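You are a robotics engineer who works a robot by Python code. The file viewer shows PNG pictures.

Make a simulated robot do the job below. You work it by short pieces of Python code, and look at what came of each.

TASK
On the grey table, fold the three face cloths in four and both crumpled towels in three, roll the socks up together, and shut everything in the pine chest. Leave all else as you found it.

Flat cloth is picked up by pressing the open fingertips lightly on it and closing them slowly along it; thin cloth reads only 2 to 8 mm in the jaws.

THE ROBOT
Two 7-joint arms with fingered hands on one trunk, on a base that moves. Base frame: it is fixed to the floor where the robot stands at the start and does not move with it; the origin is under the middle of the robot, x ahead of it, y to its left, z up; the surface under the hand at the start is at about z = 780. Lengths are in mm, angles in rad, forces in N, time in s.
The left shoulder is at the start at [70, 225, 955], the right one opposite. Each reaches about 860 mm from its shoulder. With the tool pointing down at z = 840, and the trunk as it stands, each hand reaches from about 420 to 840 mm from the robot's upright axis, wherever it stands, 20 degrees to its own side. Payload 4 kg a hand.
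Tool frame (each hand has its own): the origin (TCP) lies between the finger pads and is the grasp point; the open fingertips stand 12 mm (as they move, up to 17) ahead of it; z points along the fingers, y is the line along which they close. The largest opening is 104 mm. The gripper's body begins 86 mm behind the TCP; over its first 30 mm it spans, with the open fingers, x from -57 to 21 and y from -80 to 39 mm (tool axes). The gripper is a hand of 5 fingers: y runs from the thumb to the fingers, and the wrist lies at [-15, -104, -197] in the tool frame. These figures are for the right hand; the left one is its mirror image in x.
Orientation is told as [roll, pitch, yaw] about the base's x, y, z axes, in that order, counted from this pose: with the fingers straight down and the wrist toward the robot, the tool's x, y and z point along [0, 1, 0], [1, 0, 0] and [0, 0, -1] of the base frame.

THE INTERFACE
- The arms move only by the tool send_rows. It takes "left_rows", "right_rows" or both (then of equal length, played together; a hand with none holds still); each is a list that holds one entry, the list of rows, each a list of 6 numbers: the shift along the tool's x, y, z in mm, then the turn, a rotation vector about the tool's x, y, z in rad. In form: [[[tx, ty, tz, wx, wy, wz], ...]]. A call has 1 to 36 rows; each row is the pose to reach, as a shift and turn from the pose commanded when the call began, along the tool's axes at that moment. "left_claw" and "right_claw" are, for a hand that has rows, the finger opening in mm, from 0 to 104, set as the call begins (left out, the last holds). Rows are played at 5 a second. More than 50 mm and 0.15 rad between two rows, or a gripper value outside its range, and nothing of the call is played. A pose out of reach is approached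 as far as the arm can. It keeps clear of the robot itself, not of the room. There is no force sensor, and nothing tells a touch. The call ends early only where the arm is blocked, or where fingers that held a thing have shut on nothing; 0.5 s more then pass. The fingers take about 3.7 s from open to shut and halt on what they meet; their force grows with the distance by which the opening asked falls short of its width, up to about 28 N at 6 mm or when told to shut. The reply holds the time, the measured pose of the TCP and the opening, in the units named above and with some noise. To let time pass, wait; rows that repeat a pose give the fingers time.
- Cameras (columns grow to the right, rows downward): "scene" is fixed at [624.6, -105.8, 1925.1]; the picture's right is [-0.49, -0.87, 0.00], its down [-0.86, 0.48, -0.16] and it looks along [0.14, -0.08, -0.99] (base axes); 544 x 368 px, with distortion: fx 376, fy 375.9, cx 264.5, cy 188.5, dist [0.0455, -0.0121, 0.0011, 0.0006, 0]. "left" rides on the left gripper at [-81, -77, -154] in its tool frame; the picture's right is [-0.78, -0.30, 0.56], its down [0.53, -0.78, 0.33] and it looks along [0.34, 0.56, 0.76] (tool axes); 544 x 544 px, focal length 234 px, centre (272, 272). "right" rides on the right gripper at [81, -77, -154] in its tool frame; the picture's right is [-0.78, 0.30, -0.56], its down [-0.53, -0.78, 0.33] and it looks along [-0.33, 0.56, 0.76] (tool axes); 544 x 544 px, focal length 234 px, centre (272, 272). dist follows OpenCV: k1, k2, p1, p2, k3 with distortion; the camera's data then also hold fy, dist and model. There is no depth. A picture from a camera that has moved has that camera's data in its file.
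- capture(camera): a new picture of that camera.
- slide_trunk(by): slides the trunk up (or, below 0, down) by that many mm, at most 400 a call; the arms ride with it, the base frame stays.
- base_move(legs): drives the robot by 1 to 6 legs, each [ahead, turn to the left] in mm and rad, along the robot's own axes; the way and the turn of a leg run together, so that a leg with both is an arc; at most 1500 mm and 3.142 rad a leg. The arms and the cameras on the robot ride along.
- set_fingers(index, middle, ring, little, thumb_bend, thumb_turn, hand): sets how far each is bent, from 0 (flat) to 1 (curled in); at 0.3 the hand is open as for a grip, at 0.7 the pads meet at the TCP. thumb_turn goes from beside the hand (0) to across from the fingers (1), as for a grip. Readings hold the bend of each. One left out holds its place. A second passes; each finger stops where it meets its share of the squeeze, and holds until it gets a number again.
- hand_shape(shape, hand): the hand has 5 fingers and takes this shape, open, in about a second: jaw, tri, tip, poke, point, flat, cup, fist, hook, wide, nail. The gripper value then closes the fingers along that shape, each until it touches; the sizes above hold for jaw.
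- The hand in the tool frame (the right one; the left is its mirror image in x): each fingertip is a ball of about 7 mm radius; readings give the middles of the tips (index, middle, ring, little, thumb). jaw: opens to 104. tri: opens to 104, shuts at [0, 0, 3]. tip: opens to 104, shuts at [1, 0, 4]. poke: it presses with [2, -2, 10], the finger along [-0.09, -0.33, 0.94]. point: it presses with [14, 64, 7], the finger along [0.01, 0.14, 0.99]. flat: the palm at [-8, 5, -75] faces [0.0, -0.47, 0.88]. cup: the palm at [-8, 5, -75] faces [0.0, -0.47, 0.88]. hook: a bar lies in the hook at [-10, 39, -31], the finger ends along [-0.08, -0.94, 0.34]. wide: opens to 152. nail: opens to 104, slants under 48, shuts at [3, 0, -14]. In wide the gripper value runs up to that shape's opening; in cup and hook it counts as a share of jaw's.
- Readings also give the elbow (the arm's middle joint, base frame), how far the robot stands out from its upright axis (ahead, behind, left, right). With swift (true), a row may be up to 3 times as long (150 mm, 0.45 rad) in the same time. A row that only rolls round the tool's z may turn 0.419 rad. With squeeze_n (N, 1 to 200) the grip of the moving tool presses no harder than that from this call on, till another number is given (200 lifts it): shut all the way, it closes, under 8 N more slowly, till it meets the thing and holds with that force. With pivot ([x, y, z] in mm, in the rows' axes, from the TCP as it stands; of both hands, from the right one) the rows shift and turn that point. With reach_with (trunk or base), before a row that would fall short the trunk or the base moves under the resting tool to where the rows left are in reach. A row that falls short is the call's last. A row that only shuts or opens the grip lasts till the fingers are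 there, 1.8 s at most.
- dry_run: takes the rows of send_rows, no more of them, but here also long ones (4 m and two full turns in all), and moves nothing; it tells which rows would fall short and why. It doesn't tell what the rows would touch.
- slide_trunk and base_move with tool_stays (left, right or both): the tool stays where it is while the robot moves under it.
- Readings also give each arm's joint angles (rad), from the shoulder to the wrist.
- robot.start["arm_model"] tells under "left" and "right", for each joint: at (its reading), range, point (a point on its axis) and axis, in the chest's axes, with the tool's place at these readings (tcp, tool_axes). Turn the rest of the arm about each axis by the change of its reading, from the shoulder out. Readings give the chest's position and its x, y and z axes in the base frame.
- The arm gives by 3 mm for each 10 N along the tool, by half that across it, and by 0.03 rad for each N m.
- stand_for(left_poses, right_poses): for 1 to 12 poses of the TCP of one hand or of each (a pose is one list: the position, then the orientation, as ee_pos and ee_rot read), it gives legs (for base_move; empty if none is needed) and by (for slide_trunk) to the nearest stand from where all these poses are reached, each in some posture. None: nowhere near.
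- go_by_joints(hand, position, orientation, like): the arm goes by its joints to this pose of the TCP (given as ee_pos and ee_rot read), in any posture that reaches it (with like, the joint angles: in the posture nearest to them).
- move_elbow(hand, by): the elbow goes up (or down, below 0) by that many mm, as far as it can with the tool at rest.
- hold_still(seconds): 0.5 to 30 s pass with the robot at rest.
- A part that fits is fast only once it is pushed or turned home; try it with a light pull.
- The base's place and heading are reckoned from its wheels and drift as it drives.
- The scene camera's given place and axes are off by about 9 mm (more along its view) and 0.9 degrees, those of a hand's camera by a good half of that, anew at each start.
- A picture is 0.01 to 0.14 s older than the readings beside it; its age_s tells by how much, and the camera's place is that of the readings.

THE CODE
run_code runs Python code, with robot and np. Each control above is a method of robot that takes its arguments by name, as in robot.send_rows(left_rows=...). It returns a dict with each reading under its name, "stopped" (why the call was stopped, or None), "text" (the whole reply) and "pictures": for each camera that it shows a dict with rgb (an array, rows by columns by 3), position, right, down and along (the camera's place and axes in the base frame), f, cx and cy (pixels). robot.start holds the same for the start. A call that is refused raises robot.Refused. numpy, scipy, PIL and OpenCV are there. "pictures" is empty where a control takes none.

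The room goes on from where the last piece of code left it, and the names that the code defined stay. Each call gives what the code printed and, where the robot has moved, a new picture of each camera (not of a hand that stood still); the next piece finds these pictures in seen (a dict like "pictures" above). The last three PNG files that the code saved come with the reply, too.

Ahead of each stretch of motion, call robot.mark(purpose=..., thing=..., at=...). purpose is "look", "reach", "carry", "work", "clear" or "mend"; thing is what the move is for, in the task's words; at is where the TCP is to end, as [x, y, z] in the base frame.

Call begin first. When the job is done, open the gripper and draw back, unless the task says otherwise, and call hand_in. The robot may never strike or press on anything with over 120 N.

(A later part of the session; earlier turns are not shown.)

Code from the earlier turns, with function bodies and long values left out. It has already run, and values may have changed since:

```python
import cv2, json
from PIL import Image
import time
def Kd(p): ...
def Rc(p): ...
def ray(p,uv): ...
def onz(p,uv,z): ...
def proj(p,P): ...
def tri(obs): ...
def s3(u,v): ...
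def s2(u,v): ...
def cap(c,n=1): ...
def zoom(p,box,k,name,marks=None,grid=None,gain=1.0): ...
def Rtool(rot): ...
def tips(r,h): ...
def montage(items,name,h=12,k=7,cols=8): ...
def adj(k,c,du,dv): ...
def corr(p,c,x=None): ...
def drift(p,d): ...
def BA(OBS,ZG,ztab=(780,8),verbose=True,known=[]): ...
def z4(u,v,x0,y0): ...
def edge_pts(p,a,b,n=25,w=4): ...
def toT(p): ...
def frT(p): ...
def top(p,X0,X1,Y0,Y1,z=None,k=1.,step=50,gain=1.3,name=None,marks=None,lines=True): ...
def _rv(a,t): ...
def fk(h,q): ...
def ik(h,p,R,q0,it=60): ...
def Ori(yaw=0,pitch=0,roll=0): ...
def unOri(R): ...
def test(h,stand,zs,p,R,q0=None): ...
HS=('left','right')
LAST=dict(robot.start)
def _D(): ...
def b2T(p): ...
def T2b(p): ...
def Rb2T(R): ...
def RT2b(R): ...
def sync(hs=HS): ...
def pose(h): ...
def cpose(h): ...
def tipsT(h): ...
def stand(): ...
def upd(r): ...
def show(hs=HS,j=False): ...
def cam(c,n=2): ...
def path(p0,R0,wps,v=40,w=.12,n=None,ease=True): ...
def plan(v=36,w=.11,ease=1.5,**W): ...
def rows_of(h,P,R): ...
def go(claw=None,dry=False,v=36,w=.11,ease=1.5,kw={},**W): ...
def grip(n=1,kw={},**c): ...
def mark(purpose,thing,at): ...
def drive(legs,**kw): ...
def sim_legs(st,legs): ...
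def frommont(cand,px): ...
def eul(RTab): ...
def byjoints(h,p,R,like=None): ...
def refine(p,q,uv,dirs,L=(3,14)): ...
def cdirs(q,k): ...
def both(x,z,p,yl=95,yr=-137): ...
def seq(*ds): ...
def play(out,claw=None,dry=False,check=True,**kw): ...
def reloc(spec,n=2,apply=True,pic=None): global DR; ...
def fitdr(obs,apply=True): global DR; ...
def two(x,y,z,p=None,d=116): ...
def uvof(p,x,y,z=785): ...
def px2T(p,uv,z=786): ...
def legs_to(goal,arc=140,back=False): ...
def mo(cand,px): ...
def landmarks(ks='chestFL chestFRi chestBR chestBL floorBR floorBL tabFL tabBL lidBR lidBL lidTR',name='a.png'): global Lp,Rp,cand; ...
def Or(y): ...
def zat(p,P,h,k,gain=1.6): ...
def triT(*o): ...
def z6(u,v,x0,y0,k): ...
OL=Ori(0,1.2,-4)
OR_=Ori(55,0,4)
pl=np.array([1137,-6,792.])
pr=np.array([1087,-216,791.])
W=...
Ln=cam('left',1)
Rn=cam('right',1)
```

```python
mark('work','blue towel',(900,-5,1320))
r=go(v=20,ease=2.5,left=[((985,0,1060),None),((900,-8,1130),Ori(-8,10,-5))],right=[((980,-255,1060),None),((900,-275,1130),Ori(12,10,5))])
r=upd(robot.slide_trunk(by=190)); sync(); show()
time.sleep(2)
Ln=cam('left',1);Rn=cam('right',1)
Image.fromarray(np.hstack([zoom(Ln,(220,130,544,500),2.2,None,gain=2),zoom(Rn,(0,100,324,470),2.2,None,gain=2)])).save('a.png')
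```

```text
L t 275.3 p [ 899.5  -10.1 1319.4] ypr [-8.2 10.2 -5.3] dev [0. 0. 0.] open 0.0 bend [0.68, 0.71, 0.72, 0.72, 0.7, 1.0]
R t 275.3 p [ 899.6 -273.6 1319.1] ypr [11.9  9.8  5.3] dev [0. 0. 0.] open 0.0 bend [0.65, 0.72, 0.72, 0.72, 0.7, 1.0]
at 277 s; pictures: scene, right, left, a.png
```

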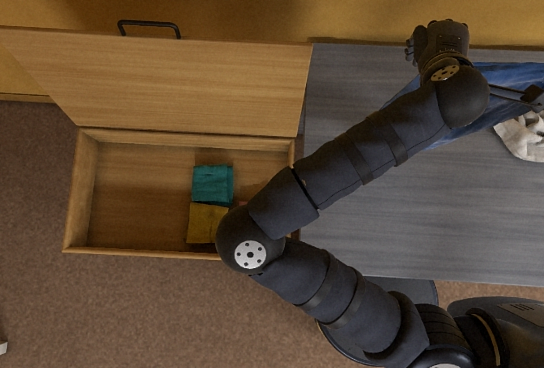

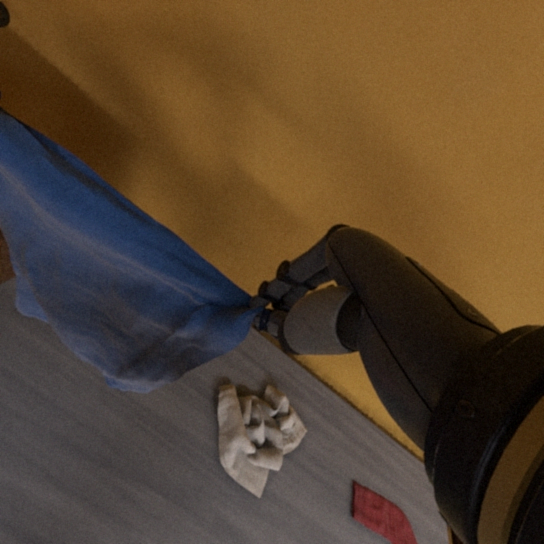

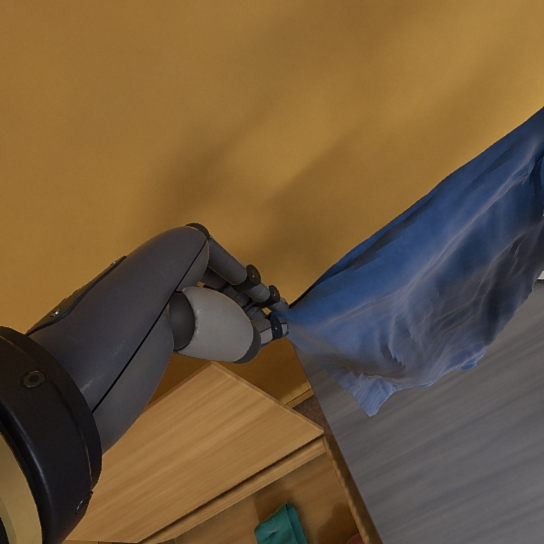

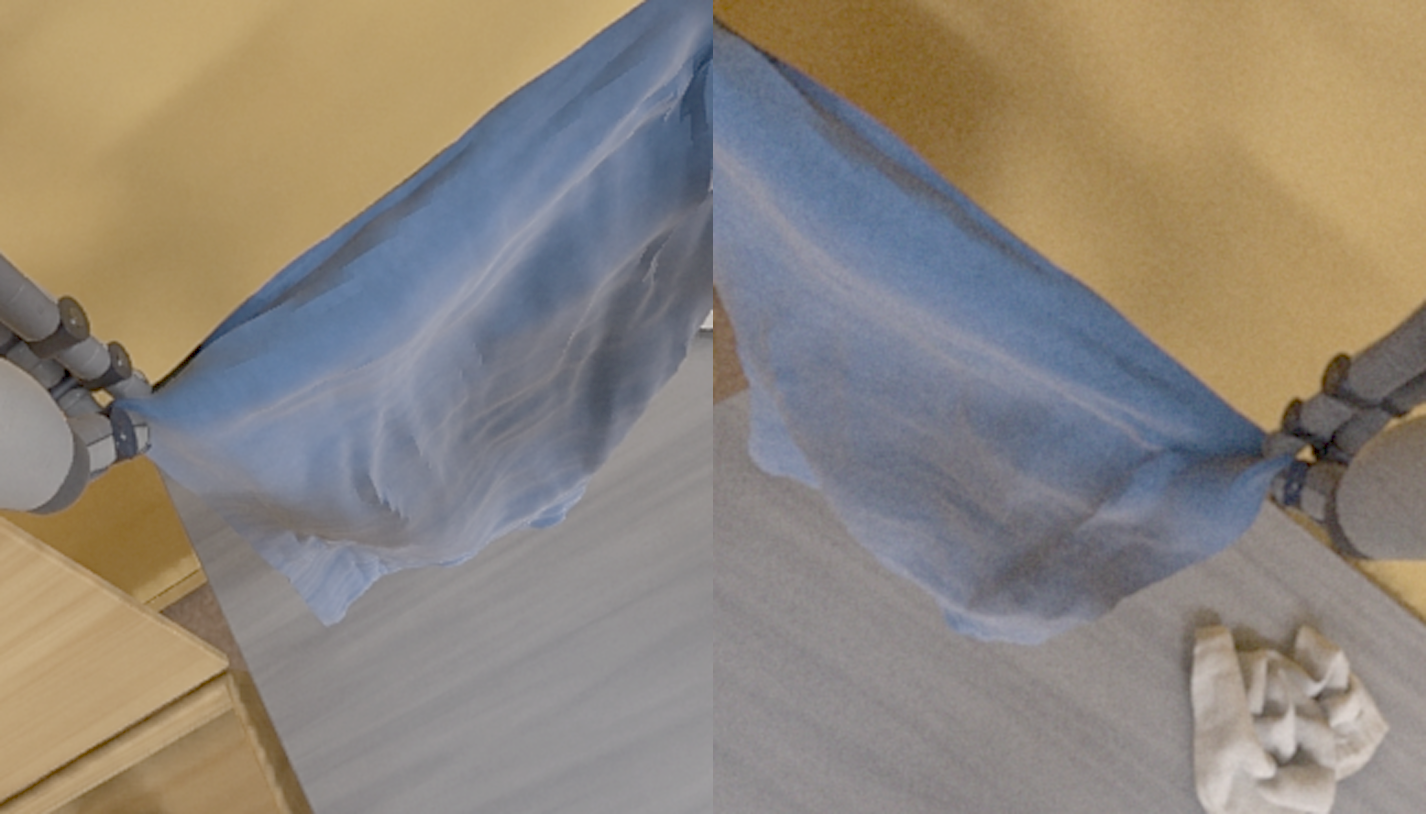

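```python
print(triT((Ln,(371,416)),(Rn,(18,311))),triT((Ln,(470,368)),(Rn,(140,392))),triT((Ln,(470,368)),(Rn,(108,385))))
def plane(p,X,Y0,Y1,Z0,Z1,k=1.5,gain=1.8,step=50):
    zs=np.arange(Z1,Z0,-1/k); ys=np.arange(Y1,Y0,-1/k)
    G=np.stack([np.full((len(zs),len(ys)),X),np.repeat(ys[None],len(zs),0),np.repeat(zs[:,None],len(ys),1)],-1).reshape(-1,3)
    Xc=(frT(G)-p['position'])@Rc(p); zz=np.maximum(Xc[:,2],1)
    U=(p['f']*Xc[:,0]/zz+p['cx']).reshape(len(zs),-1).astype(np.float32);V=(p['f']*Xc[:,1]/zz+p['cy']).reshape(len(zs),-1).astype(np.float32)
    c=cv2.remap(p['rgb'],U,V,cv2.INTER_CUBIC); c=(255*(c/255.)**(1/gain)).astype(np.uint8)
    for z in range(int(-(-Z0//step)*step),int(Z1),step): cv2.putText(c,str(z),(0,int((Z1-z)*k)+4),0,.38,(255,255,0),1)
    for y in range(int(-(-Y0//step)*step),int(Y1),step): cv2.putText(c,str(y),(int((Y1-y)*k)-14,11),0,.38,(255,255,0),1)
    return c
def curve3(pa,A,pb,Bc):
    Bc=np.array(Bc,float); t=np.linspace(0,len(Bc)-1,200); Bi=np.c_[np.interp(t,range(len(Bc)),Bc[:,0]),np.interp(t,range(len(Bc)),Bc[:,1])]
    out=[]
    for a in A:
        c=[tri([(pa,a),(pb,b)]) for b in Bi[::4]]; e=[sum(x[1]) for x in c]; i=int(np.argmin(e)); out.append((toT(c[i][0]).round(),e[i]))
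    return out
Image.fromarray(np.hstack([plane(p,900,-350,60,780,1360,k=1.4) for p in (Ln,Rn)])).save('a.png')
```

```text
(array([883.5,  33.6, 884.8]), [0.2, 0.3]) (array([ 929.6, -234.3,  575. ]), [6.6, 6.3]) (array([ 874.6, -177.3,  852.8]), [0.1, 0.1])
at 277 s; pictures: a.png
```

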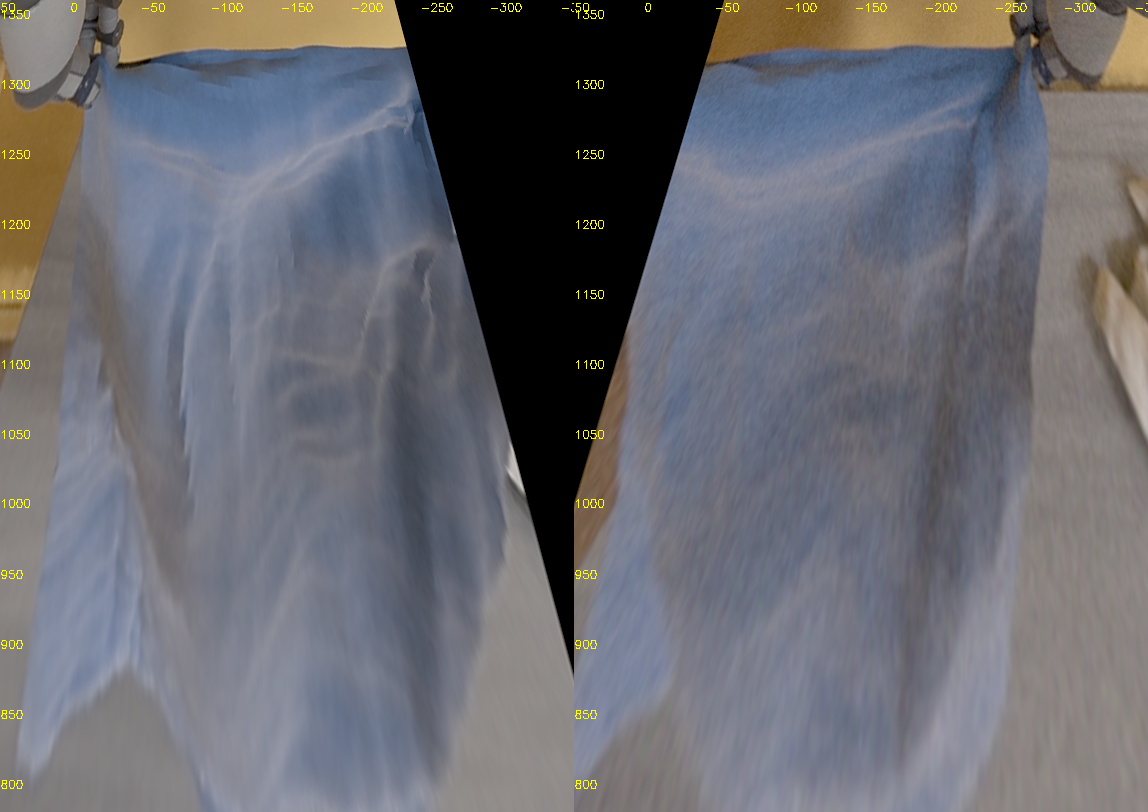

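```python
mark('work','blue towel',(480,-10,1070))
drive([(-270,0)])
r=go(v=20,ease=2.5,left=[((480,-5,1292),Ori(-8,8,-5))],right=[((480,-283,1320),Ori(12,8,5))])
r=upd(robot.slide_trunk(by=-220)); sync(); show()
time.sleep(1.5)
Ln=cam('left',1);Rn=cam('right',1)
Image.fromarray(np.hstack([plane(p,480,-370,70,560,1140,k=1.3) for p in (Ln,Rn)])).save('a.png')
```

```text
stand [  98.3 -216.8    0.6]
L t 285.4 p [ 475.8   -7.8 1073.9] ypr [-8.3  8.4 -5.2] dev [0. 0. 0.] open 0.0 bend [0.67, 0.71, 0.72, 0.72, 0.7, 1.0]
R t 285.4 p [ 476.2 -280.8 1101.5] ypr [12.3  8.3  5.3] dev [0. 0. 0.] open 0.0 bend [0.65, 0.72, 0.72, 0.72, 0.7, 1.0]
at 287 s; pictures: scene, right, left, a.png
```

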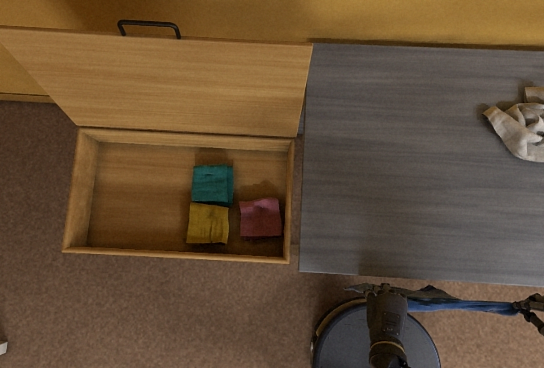

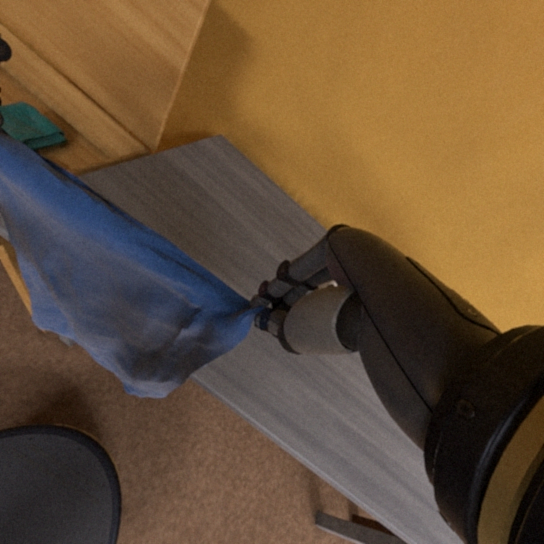

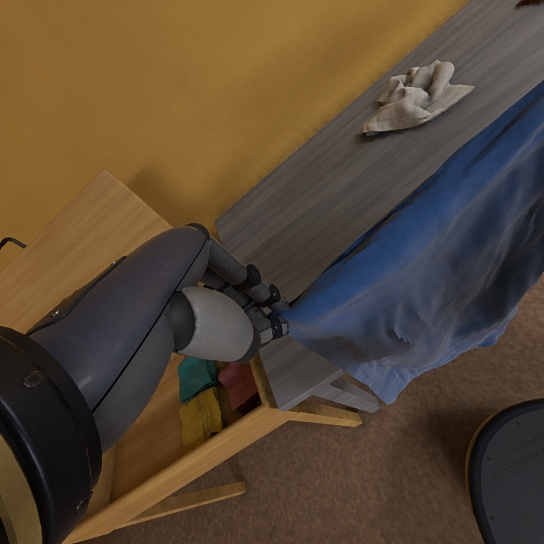

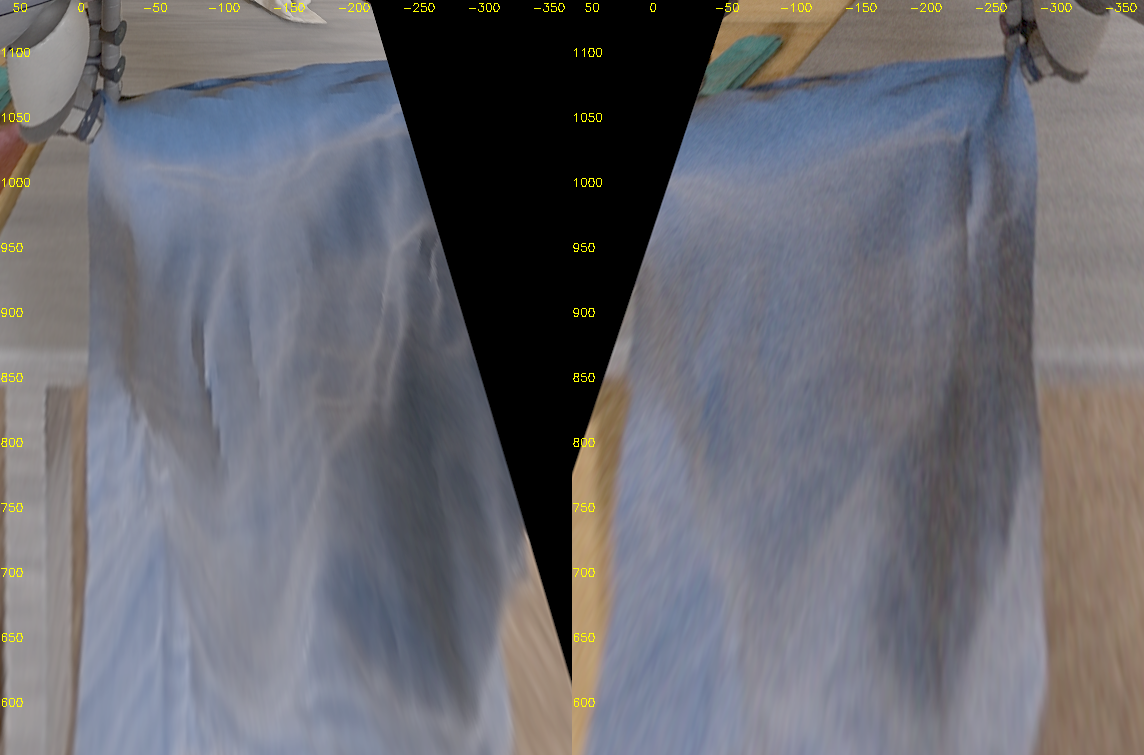

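```python
def tw(x,z,p,yc=-144,dx=-28,dz=0,d=135,yl=-8,yr=12): return dict(left=((x+dx,yc+d,z+dz),Ori(yl,p,-5)),right=((x,yc-d,z),Ori(yr,p,5)))
mark('work','blue towel',(960,-9,805))
r=go(v=24,ease=2.5,**seq(tw(495,960,-8,dx=-3,dz=-27),tw(570,865,-10,dx=-16,dz=-20),tw(680,822,-10,dx=-27,dz=-3),tw(785,812,-10)))
drive([(205,0)]); show()
Ln=cam('left',2);Rn=cam('right',2);Sn=cam('scene',3)
Image.fromarray(np.hstack([top(p,480,1060,-340,60,k=1.2,z=786,gain=2) for p in (Sn,Ln,Rn)])).save('a.png')
```

```text
stand [ 297.2 -222.6    0.5]
L t 294.2 p [958.9  -6.7 810.5] ypr [ -7.9 -10.1  -5.4] dev [0. 0. 0.] open 0.0 bend [0.67, 0.72, 0.72, 0.72, 0.7, 1.0]
R t 294.2 p [ 985.3 -278.2  811.7] ypr [ 11.9 -10.4   5.4] dev [0. 0. 0.] open 0.0 bend [0.65, 0.72, 0.72, 0.72, 0.7, 1.0]
at 294 s; pictures: scene, right, left, a.png
```

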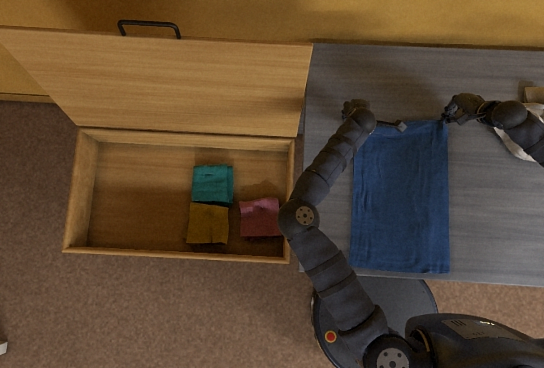

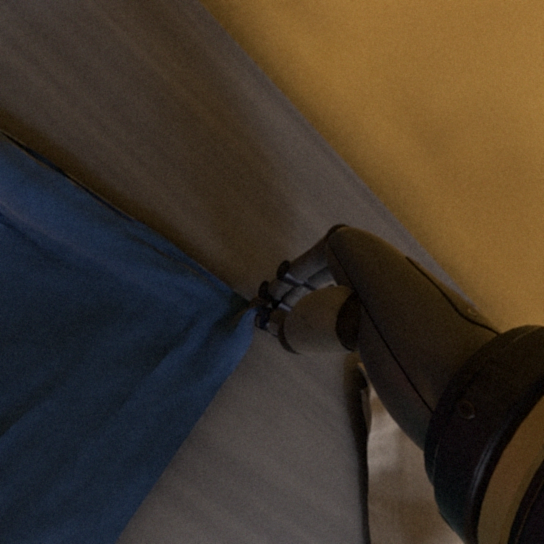

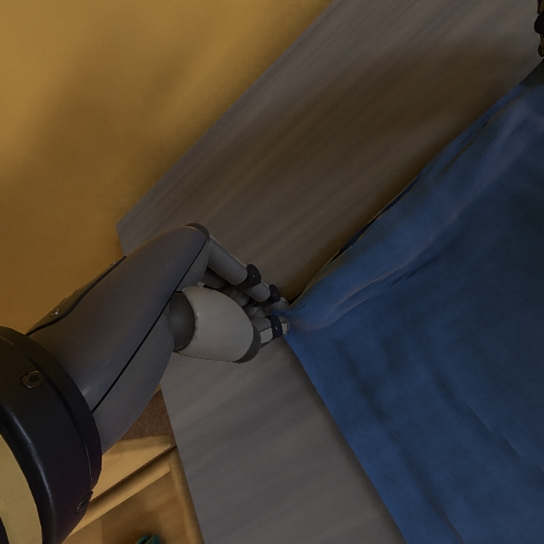

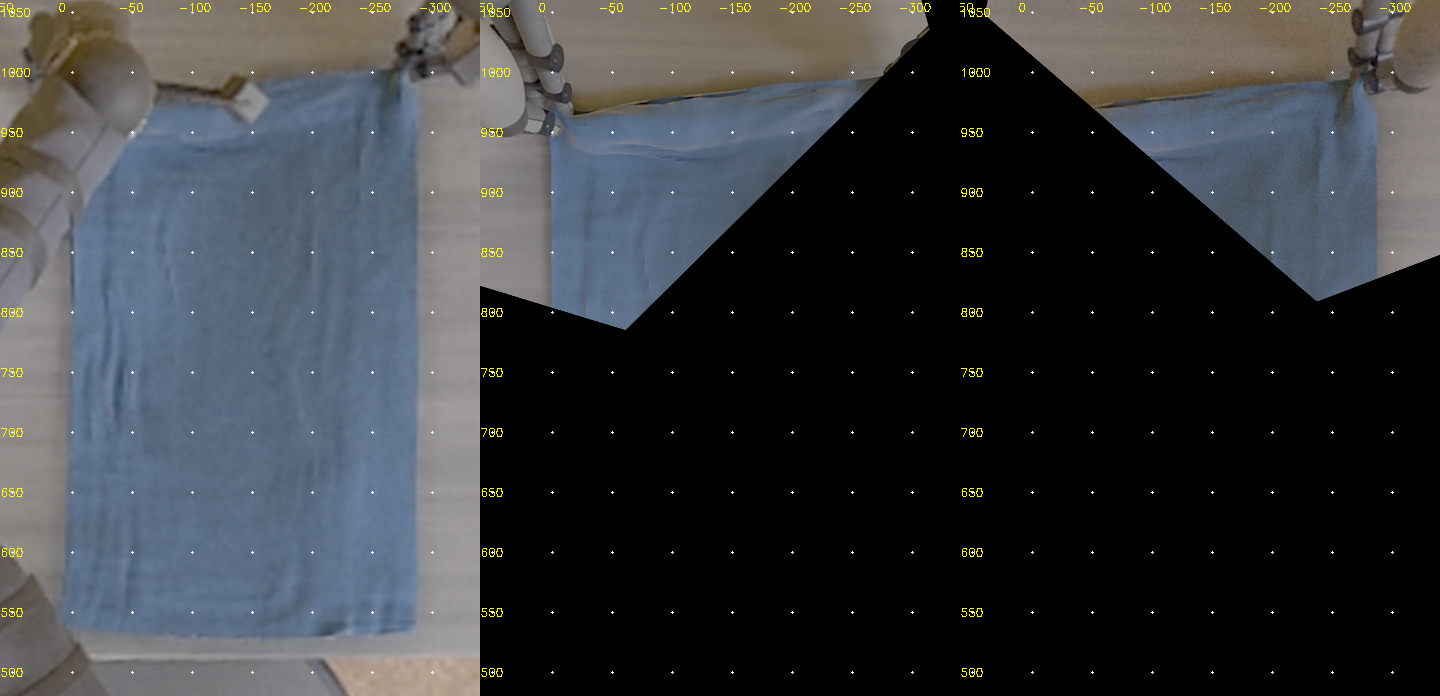

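```python
def LR(l,r,p,yl=-8,yr=12): return dict(left=(l,Ori(yl,p,-5)),right=(r,Ori(yr,p,5)))
yl_,yr_=-8,-277
W=seq(LR((922,yl_,848),(935,yr_,862),-3),LR((862,yl_,862),(860,yr_,882),6),LR((805,yl_,846),(785,yr_,858),14),LR((768,yl_,808),(736,yr_,808),20))
mark('work','blue towel',(768,yl_,808))
r=go(v=18,ease=2,**W); show()
Ln=cam('left',2);Rn=cam('right',2);Sn=cam('scene',3)
Image.fromarray(np.hstack([top(p,620,940,-340,60,k=1.3,z=790,gain=2) for p in (Sn,Ln,Rn)])).save('a.png')
```

```text
L t 298.4 p [766.8  -9.3 810.1] ypr [-8.2 20.  -5.3] dev [-1.2 -1.3  2.1] open 0.0 bend [0.67, 0.71, 0.72, 0.72, 0.7, 1.0]
R t 298.4 p [ 735.2 -275.9  810.6] ypr [11.9 20.1  5.4] dev [-0.8  1.1  2.6] open 0.0 bend [0.65, 0.72, 0.72, 0.72, 0.7, 1.0]
at 298 s; pictures: scene, right, left, a.png
```

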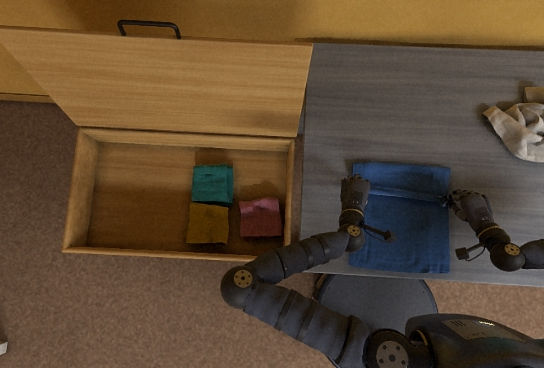

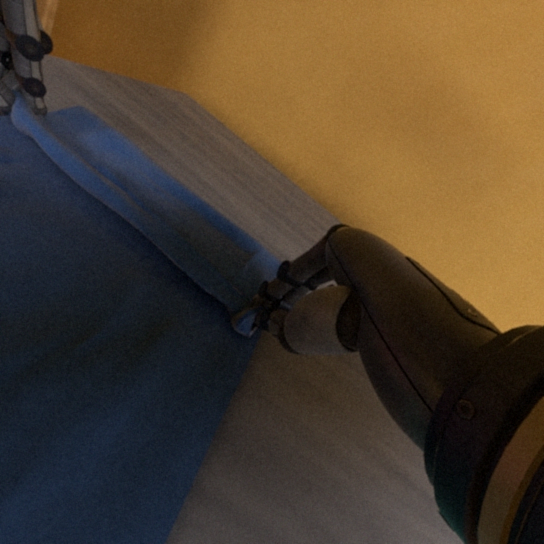

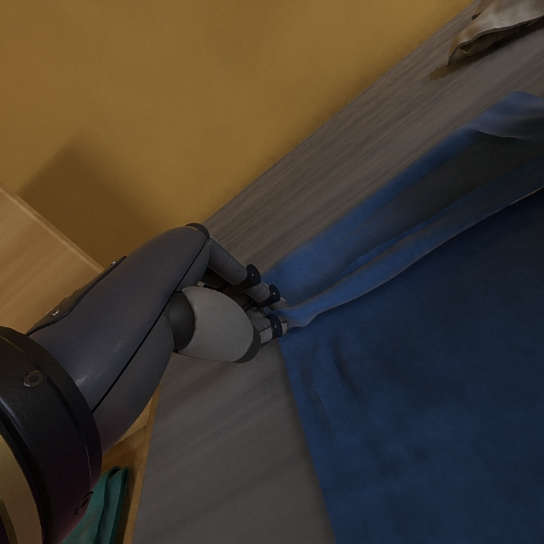

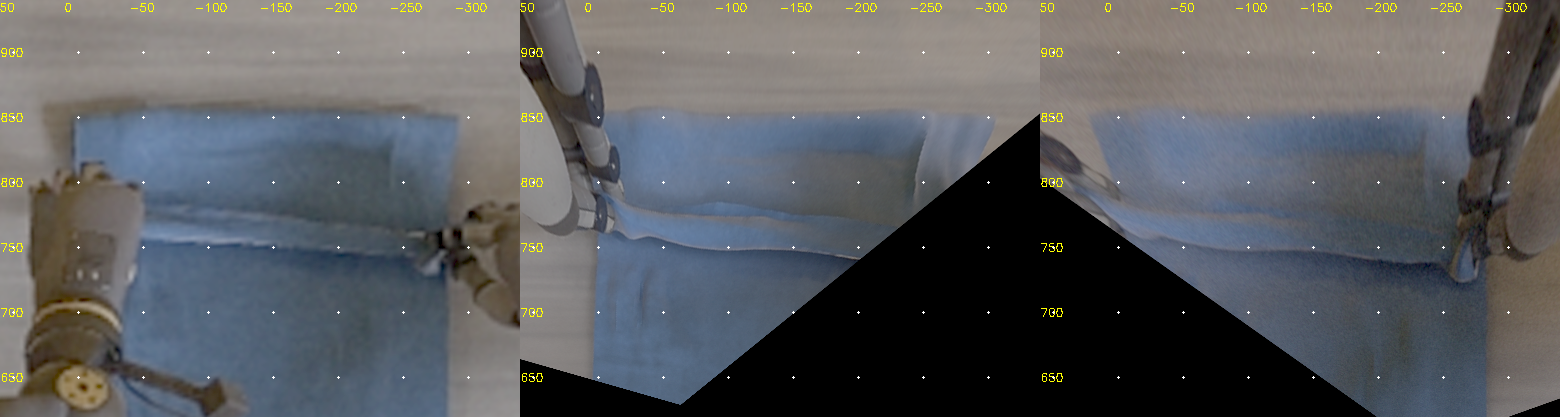

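```python
mark('clear','blue towel',(705,yl_,850))
r=go(claw=dict(left=28,right=28),v=4,ease=.5,**seq(LR((760,yl_,810),(728,yr_,810),20)))
r=go(v=12,ease=1,**seq(LR((722,yl_,812),(700,yr_,815),14),LR((700,yl_,860),(690,yr_,860),5,yl=0,yr=0)))
mark('reach','blue towel',(560,yl_,860))
drive([(-135,0)]); show()
Ln=cam('left',2);Rn=cam('right',2);Sn=cam('scene',3)
Image.fromarray(np.hstack([top(p,490,900,-340,60,k=1.3,z=787,gain=2) for p in (Sn,Ln,Rn)])).save('a.png')
```

```text
Traceback (most recent call last):
  File "code78", line 4, in <module>
    r=go(v=12,ease=1,**seq(LR((722,yl_,812),(700,yr_,815),14),LR((700,yl_,860),(690,yr_,860),5,yl=0,yr=0)))
  File "code8", line 82, in go
    def go(claw=None,dry=False,v=36,w=.11,ease=1.5,kw={},**W): return play(plan(v,w,ease,**W),claw,dry,**kw)
                                                                      ~~~~^^^^^^^^^^^^^^^^^^^^^^^^^^^^^^^^^^
  File "code30", line 9, in play
    if 'every row is in reach' not in t: raise RuntimeError('not played: '+t)
                                         ^^^^^^^^^^^^^^^^^^^^^^^^^^^^^^^^^^^^
RuntimeError: not played: left hand would fall short: row 6, 7, 8, 9 (row 6: joint 4 at its end (1 is at the shoulder); short by 7.0 mm and 0.035 rad; the last pose is in reach with the trunk moved by 50.0 mm; with reach_with the robot looks for a place from which the rows are in reach)
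at 299 s; pictures: scene, right, left
```

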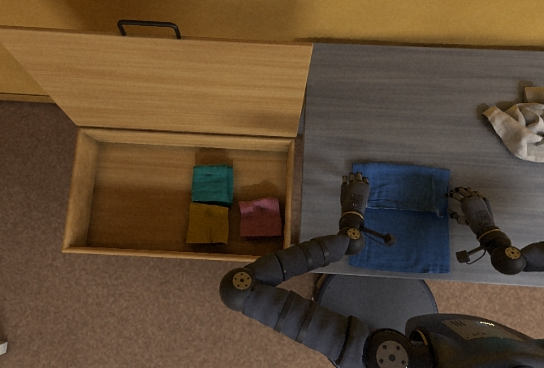

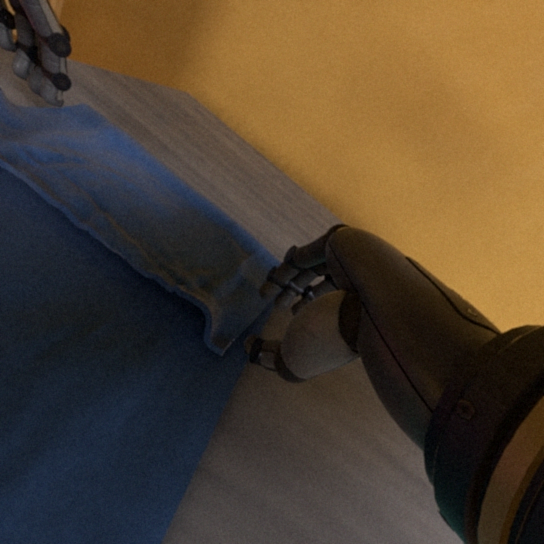

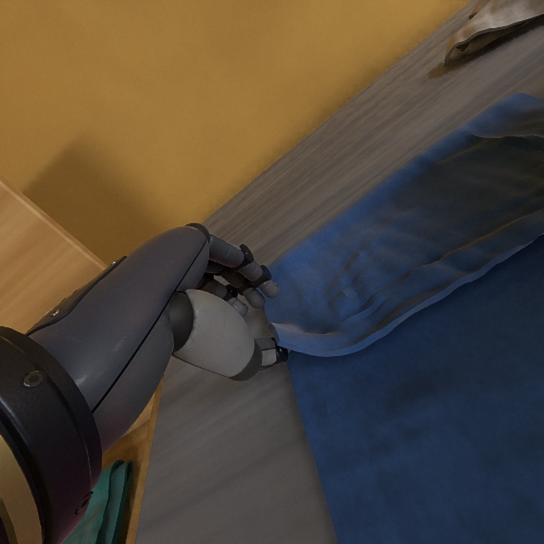

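```python
r=go(v=12,ease=1,**seq(LR((735,yl_+6,814),(712,yr_-4,818),10),LR((715,yl_+6,860),(700,yr_,860),2,yl=0,yr=0)))
mark('reach','blue towel',(560,yl_,860))
drive([(-140,0)]); show()
Ln=cam('left',2);Rn=cam('right',2);Sn=cam('scene',3)
Image.fromarray(np.hstack([top(p,490,900,-340,60,k=1.3,z=787,gain=2) for p in (Sn,Ln,Rn)])).save('a.png')
```

```text
stand [ 161.3 -218.6    0.7]
L t 303.1 p [574.2  -2.5 861.2] ypr [-0.   2.1 -5. ] dev [0. 0. 0.] open 26.5 bend [0.59, 0.59, 0.59, 0.59, 0.6, 1.0]
R t 303.1 p [ 559.6 -276.9  861.4] ypr [0.3 2.1 5.2] dev [0. 0. 0.] open 28.6 bend [0.59, 0.59, 0.59, 0.59, 0.59, 1.0]
at 303 s; pictures: scene, right, left, a.png
```

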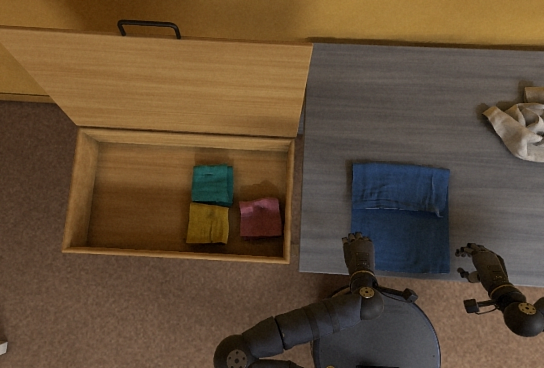

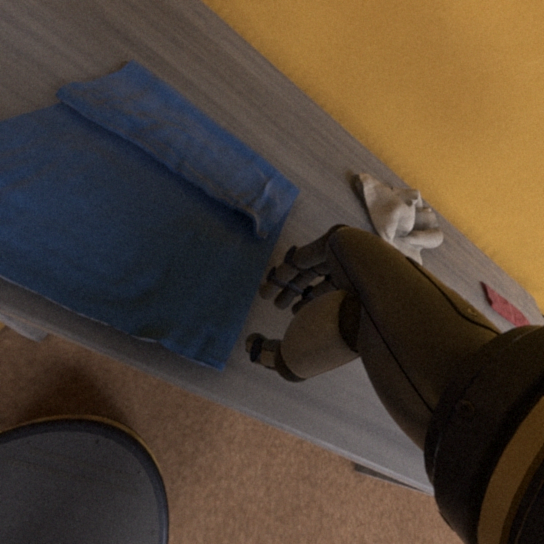

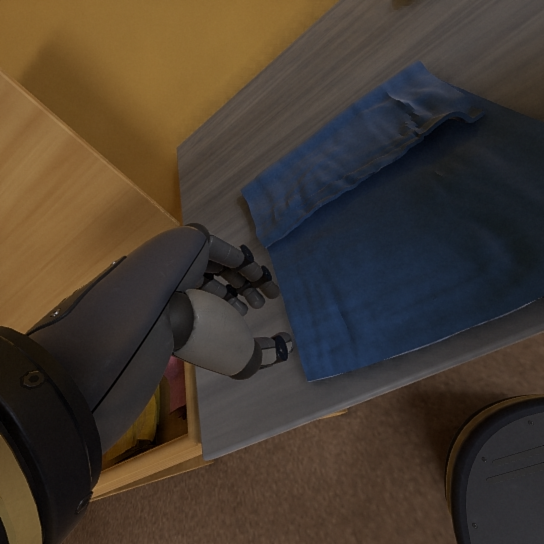

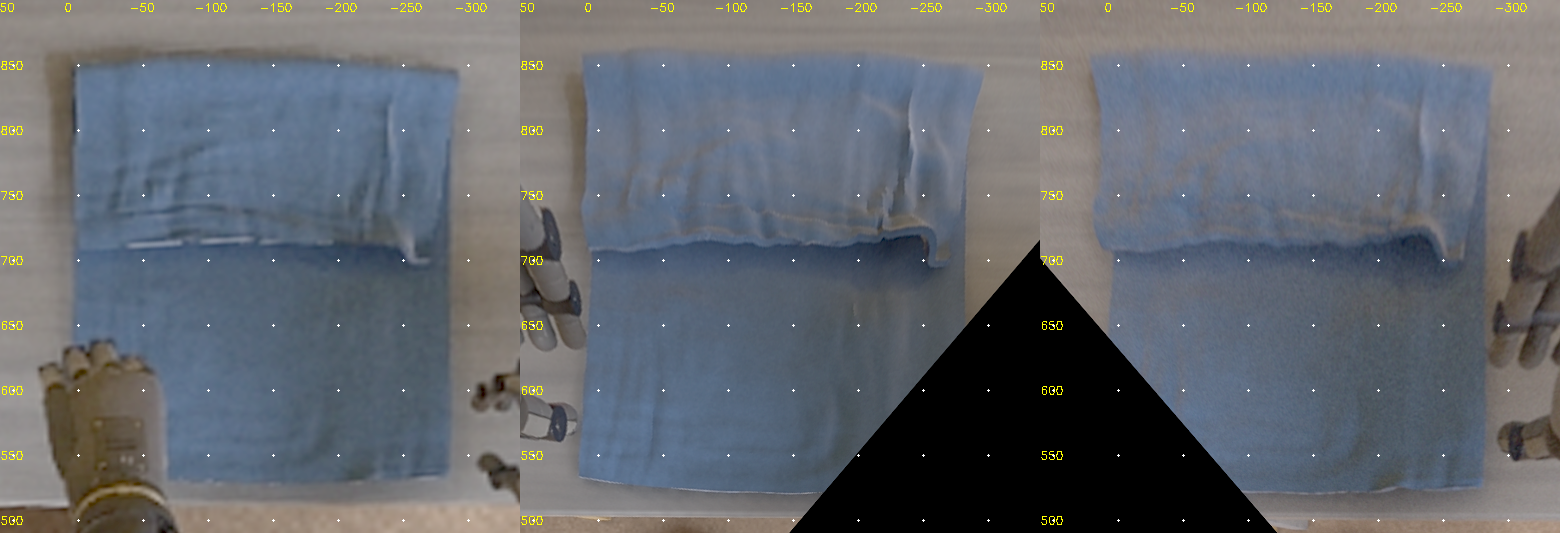

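```python
OL=Ori(0,1.2,-4);OR_=Ori(0,1.2,4)
pl=np.array([561,-6,791.5]);pr=np.array([555,-260,791.5])
mark('reach','blue towel',pl)
r=go(claw=dict(left=40,right=40),ease=2,v=16,left=[(pl+[0,0,22],OL),(pl,OL)],right=[(pr+[0,0,22],OR_),(pr,OR_)]); show()
mark('work','blue towel',(802,-6,815))
r=grip(n=3,left=0,right=0); show()
Ln=cam('left',2);Rn=cam('right',2)
Image.fromarray(np.hstack([zoom(Ln,(210,230,410,430),3.5,None,gain=2),zoom(Rn,(134,230,334,430),3.5,None,gain=2)])).save('a.png')
```

```text
L t 304.9 p [561.6  -6.1 794.5] ypr [-0.   1.1 -4.1] dev [ 0.6 -0.1  3. ] open 37.7 bend [0.54, 0.55, 0.55, 0.55, 0.55, 1.0]
R t 304.9 p [ 555.8 -259.9  794. ] ypr [0.3 1.2 4. ] dev [0.8 0.1 2.5] open 40.1 bend [0.55, 0.55, 0.55, 0.55, 0.55, 1.0]
L t 307.7 p [561.9  -6.6 794.9] ypr [-0.1  1.4 -4.1] dev [ 0.9 -0.6  3.4] open 0.0 bend [0.68, 0.71, 0.72, 0.72, 0.68, 1.0]
R t 307.7 p [ 555.6 -260.1  794. ] ypr [0.3 1.3 4. ] dev [ 0.6 -0.1  2.5] open 1.0 bend [0.69, 0.69, 0.71, 0.72, 0.68, 1.0]
at 308 s; pictures: scene, right, left, a.png
```

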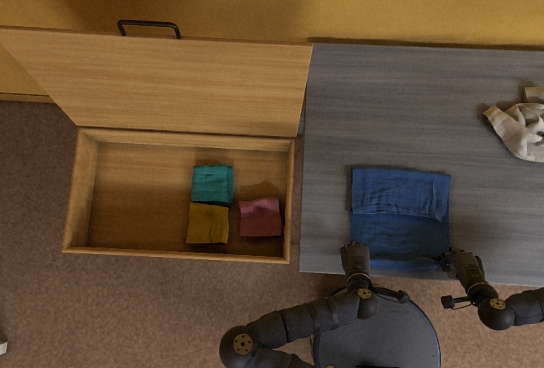

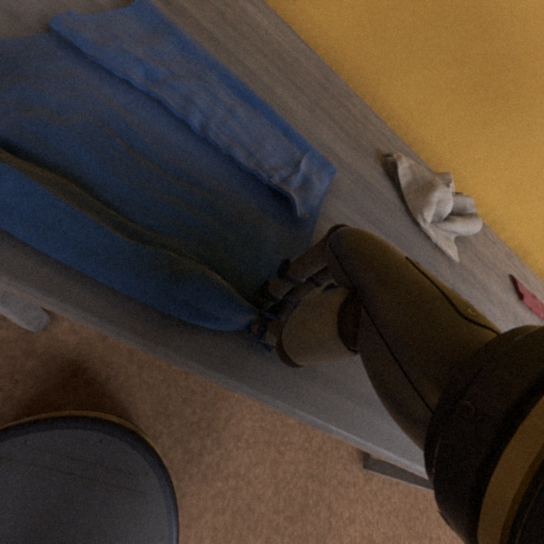

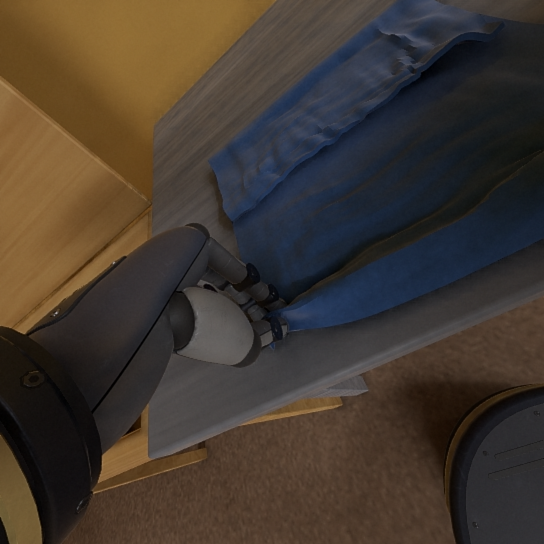

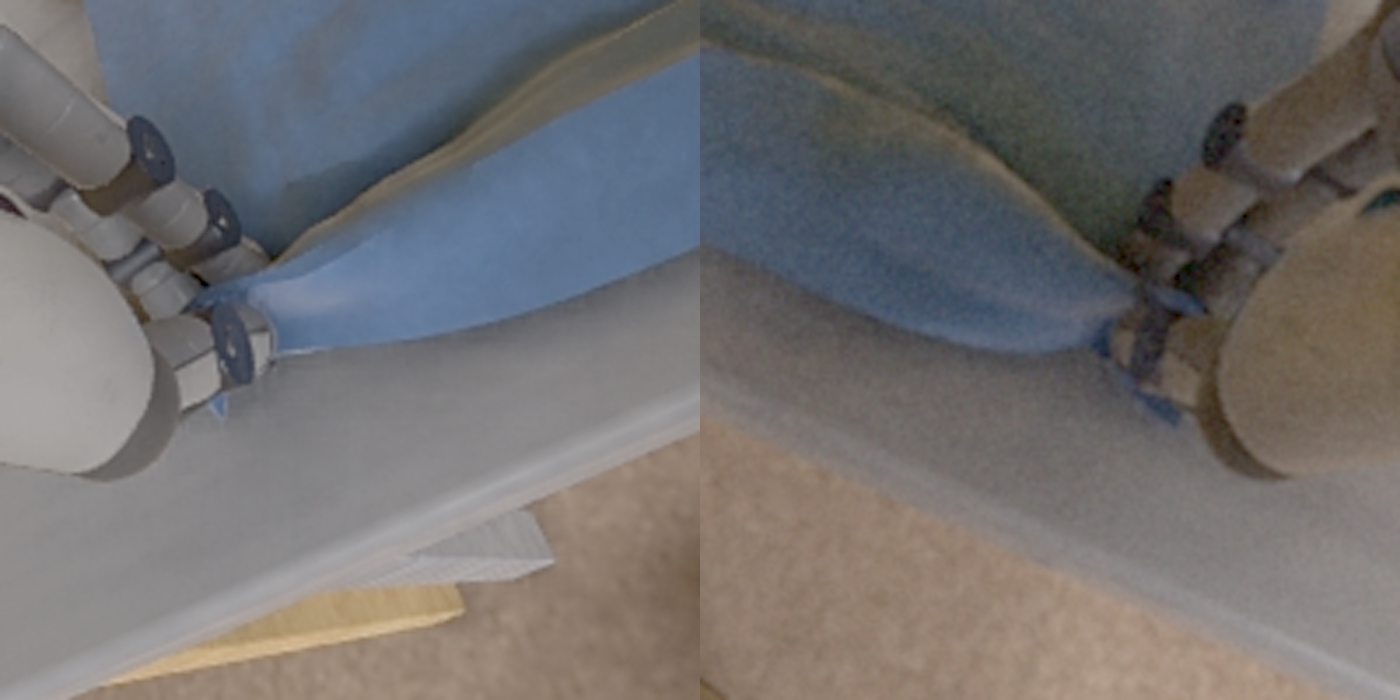

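```python
print(px2T(Ln,(209,163),795),px2T(Rn,(337,168),795),px2T(Ln,(233,222),790),px2T(Rn,(303,218),790))
def LR2(x,z,p,yl=-6,yr=-261): return dict(left=((x+1,yl,z),Ori(0,p,-4)),right=((x-1,yr,z),Ori(0,p,4)))
W=seq(LR2(600,850,-2),LR2(675,882,-7),LR2(745,862,-12),LR2(790,818,-15))
r=go(v=18,ease=2,**W); show()
Ln=cam('left',2);Rn=cam('right',2);Sn=cam('scene',3)
Image.fromarray(np.hstack([top(p,620,900,-340,60,k=1.3,z=792,gain=2) for p in (Sn,Ln,Rn)])).save('a.png')
```

```text
[825.1  11.1 795. ] [ 823.3 -288.4  795. ] [689.4   4.2 790. ] [ 687.8 -264.2  790. ]
L t 311.9 p [791.8  -6.7 817.1] ypr [ -0.  -15.2  -4.1] dev [ 0.8 -0.7 -0.9] open 0.0 bend [0.67, 0.72, 0.72, 0.72, 0.69, 1.0]
R t 311.9 p [ 790.  -260.9  816.8] ypr [  0.1 -15.3   4. ] dev [ 1.   0.1 -1.2] open 0.0 bend [0.68, 0.7, 0.72, 0.72, 0.69, 1.0]
at 312 s; pictures: scene, right, left, a.png
```

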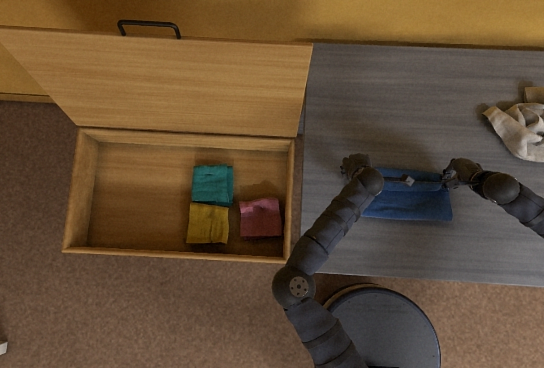

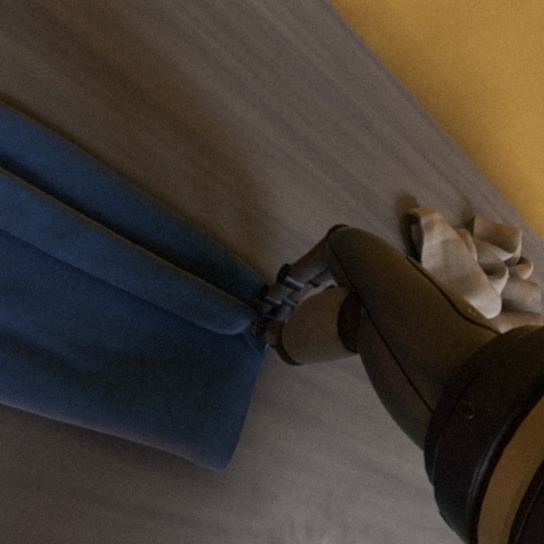

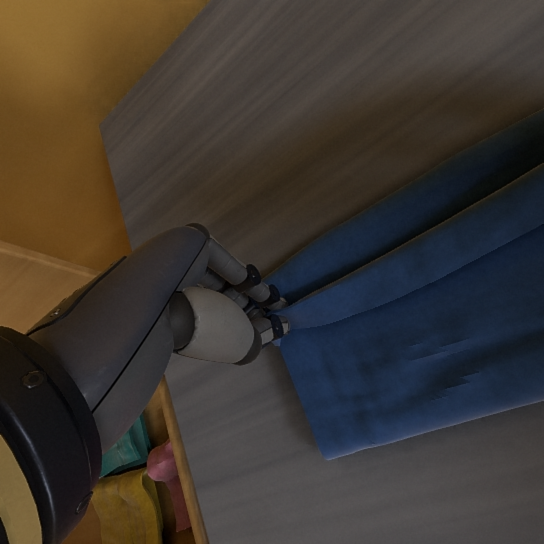

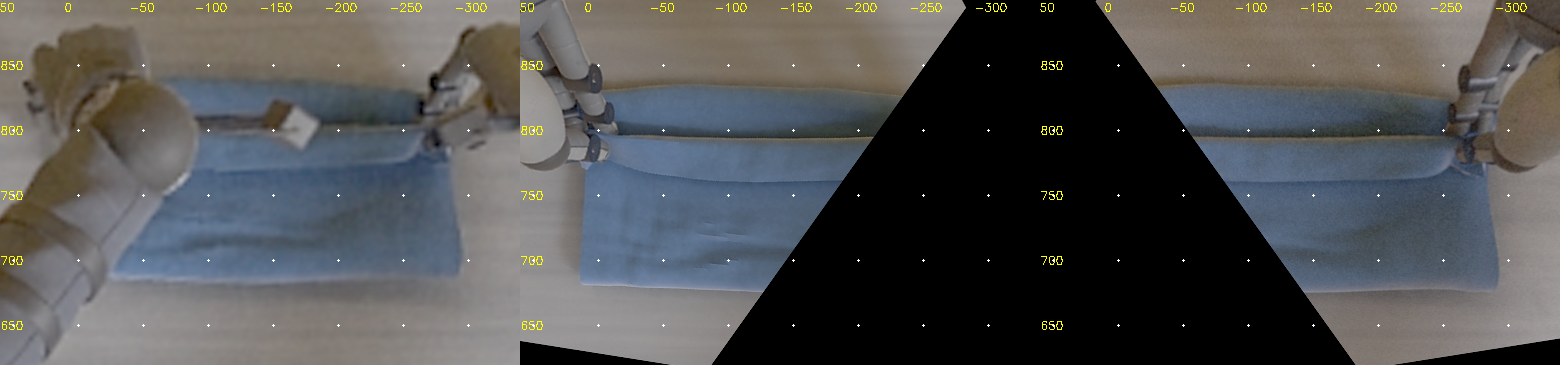

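```python
mark('clear','blue towel',(835,-6,875))
r=go(claw=dict(left=30,right=30),v=4,ease=.5,**seq(LR2(798,819,-14)))
r=go(v=12,ease=1,**seq(LR2(832,824,-8,yl=0,yr=-267),LR2(845,865,0,yl=15,yr=-282))); show()
Ln=cam('left',2);Rn=cam('right',2);Sn=cam('scene',3)
Image.fromarray(np.hstack([top(p,620,900,-340,60,k=1.3,z=795,gain=2) for p in (Sn,Ln,Rn)])).save('a.png')
```

```text
L t 315.0 p [846.8  14.6 863.9] ypr [-0.1 -0.  -3.9] dev [ 0.8 -0.4 -1.1] open 30.9 bend [0.58, 0.59, 0.58, 0.58, 0.58, 1.0]
R t 315.0 p [ 844.9 -281.7  864.1] ypr [ 0.1 -0.   4. ] dev [ 0.9  0.3 -0.9] open 31.6 bend [0.59, 0.59, 0.59, 0.58, 0.58, 1.0]
at 315 s; pictures: scene, right, left, a.png
```

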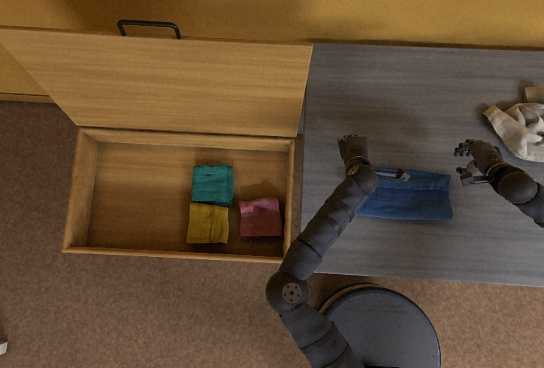

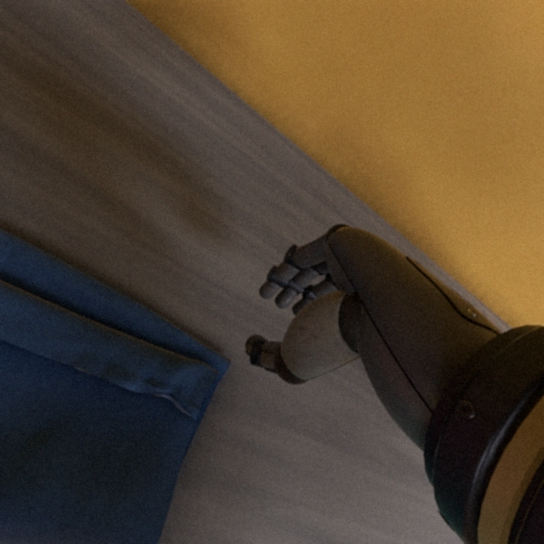

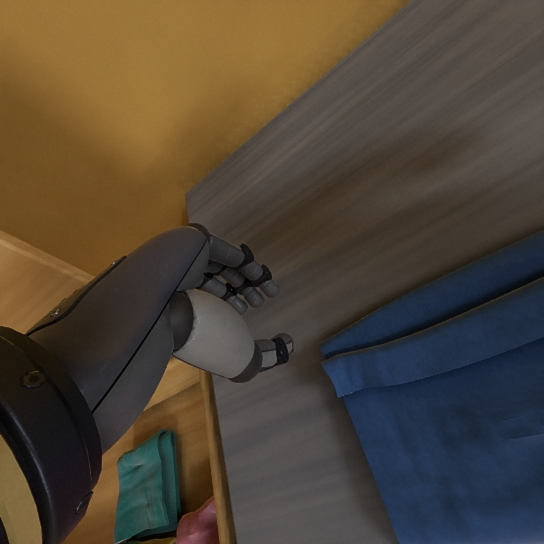

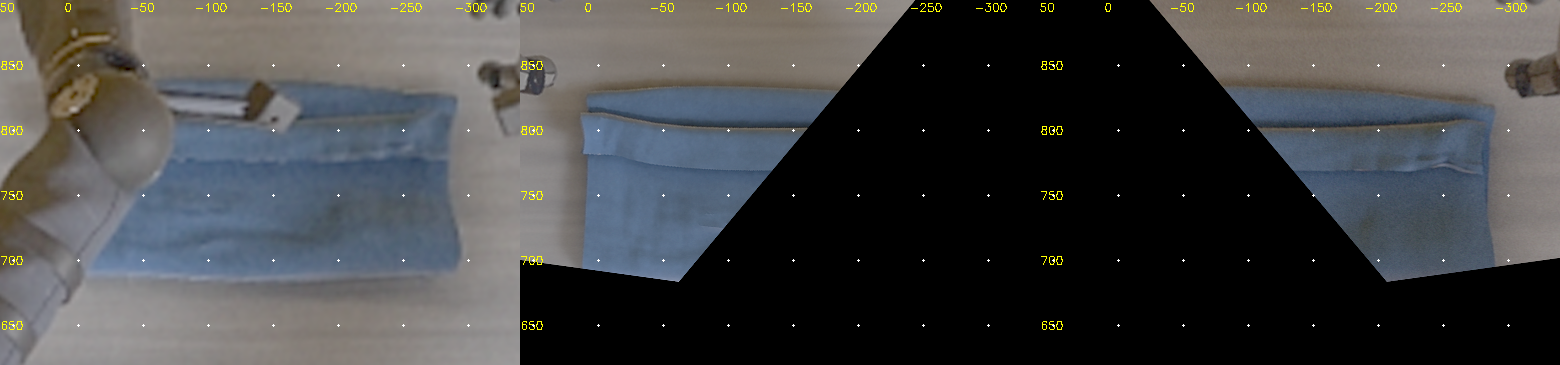

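```python
OL=Ori(0,6,0);OR_=Ori(10,6,5)
pl=np.array([699,-38,793.5]);pr=np.array([697,-262,793.5])
mark('reach','blue towel',pl)
r=go(claw=dict(left=46,right=46),ease=2.5,v=24,left=[((750,-20,865),None),(pl+[0,0,36],OL),(pl,OL)],right=[((750,-270,865),None),(pr+[0,0,36],OR_),(pr,OR_)]); show()
for h in HS: print(tipsT(h)[[0,1,4]].round())
Ln=cam('left',2);Rn=cam('right',2)
Image.fromarray(np.hstack([zoom(Ln,(210,200,430,420),3.2,None,gain=2),zoom(Rn,(114,200,334,420),3.2,None,gain=2)])).save('a.png')
```

```text
L t 317.7 p [700.  -38.4 795.8] ypr [-0.   6.3 -0.3] dev [ 1.  -0.4  2.3] open 46.2 bend [0.52, 0.52, 0.52, 0.52, 0.53, 1.0]
R t 317.7 p [ 698.2 -261.7  796.4] ypr [10.1  6.4  4.9] dev [1.2 0.3 2.9] open 46.6 bend [0.53, 0.53, 0.52, 0.52, 0.51, 1.0]
[[730. -44. 796.]
 [731. -27. 796.]
 [670. -38. 789.]]
[[ 727. -251.  796.]
 [ 730. -267.  795.]
 [ 668. -267.  791.]]
at 318 s; pictures: scene, right, left, a.png
```

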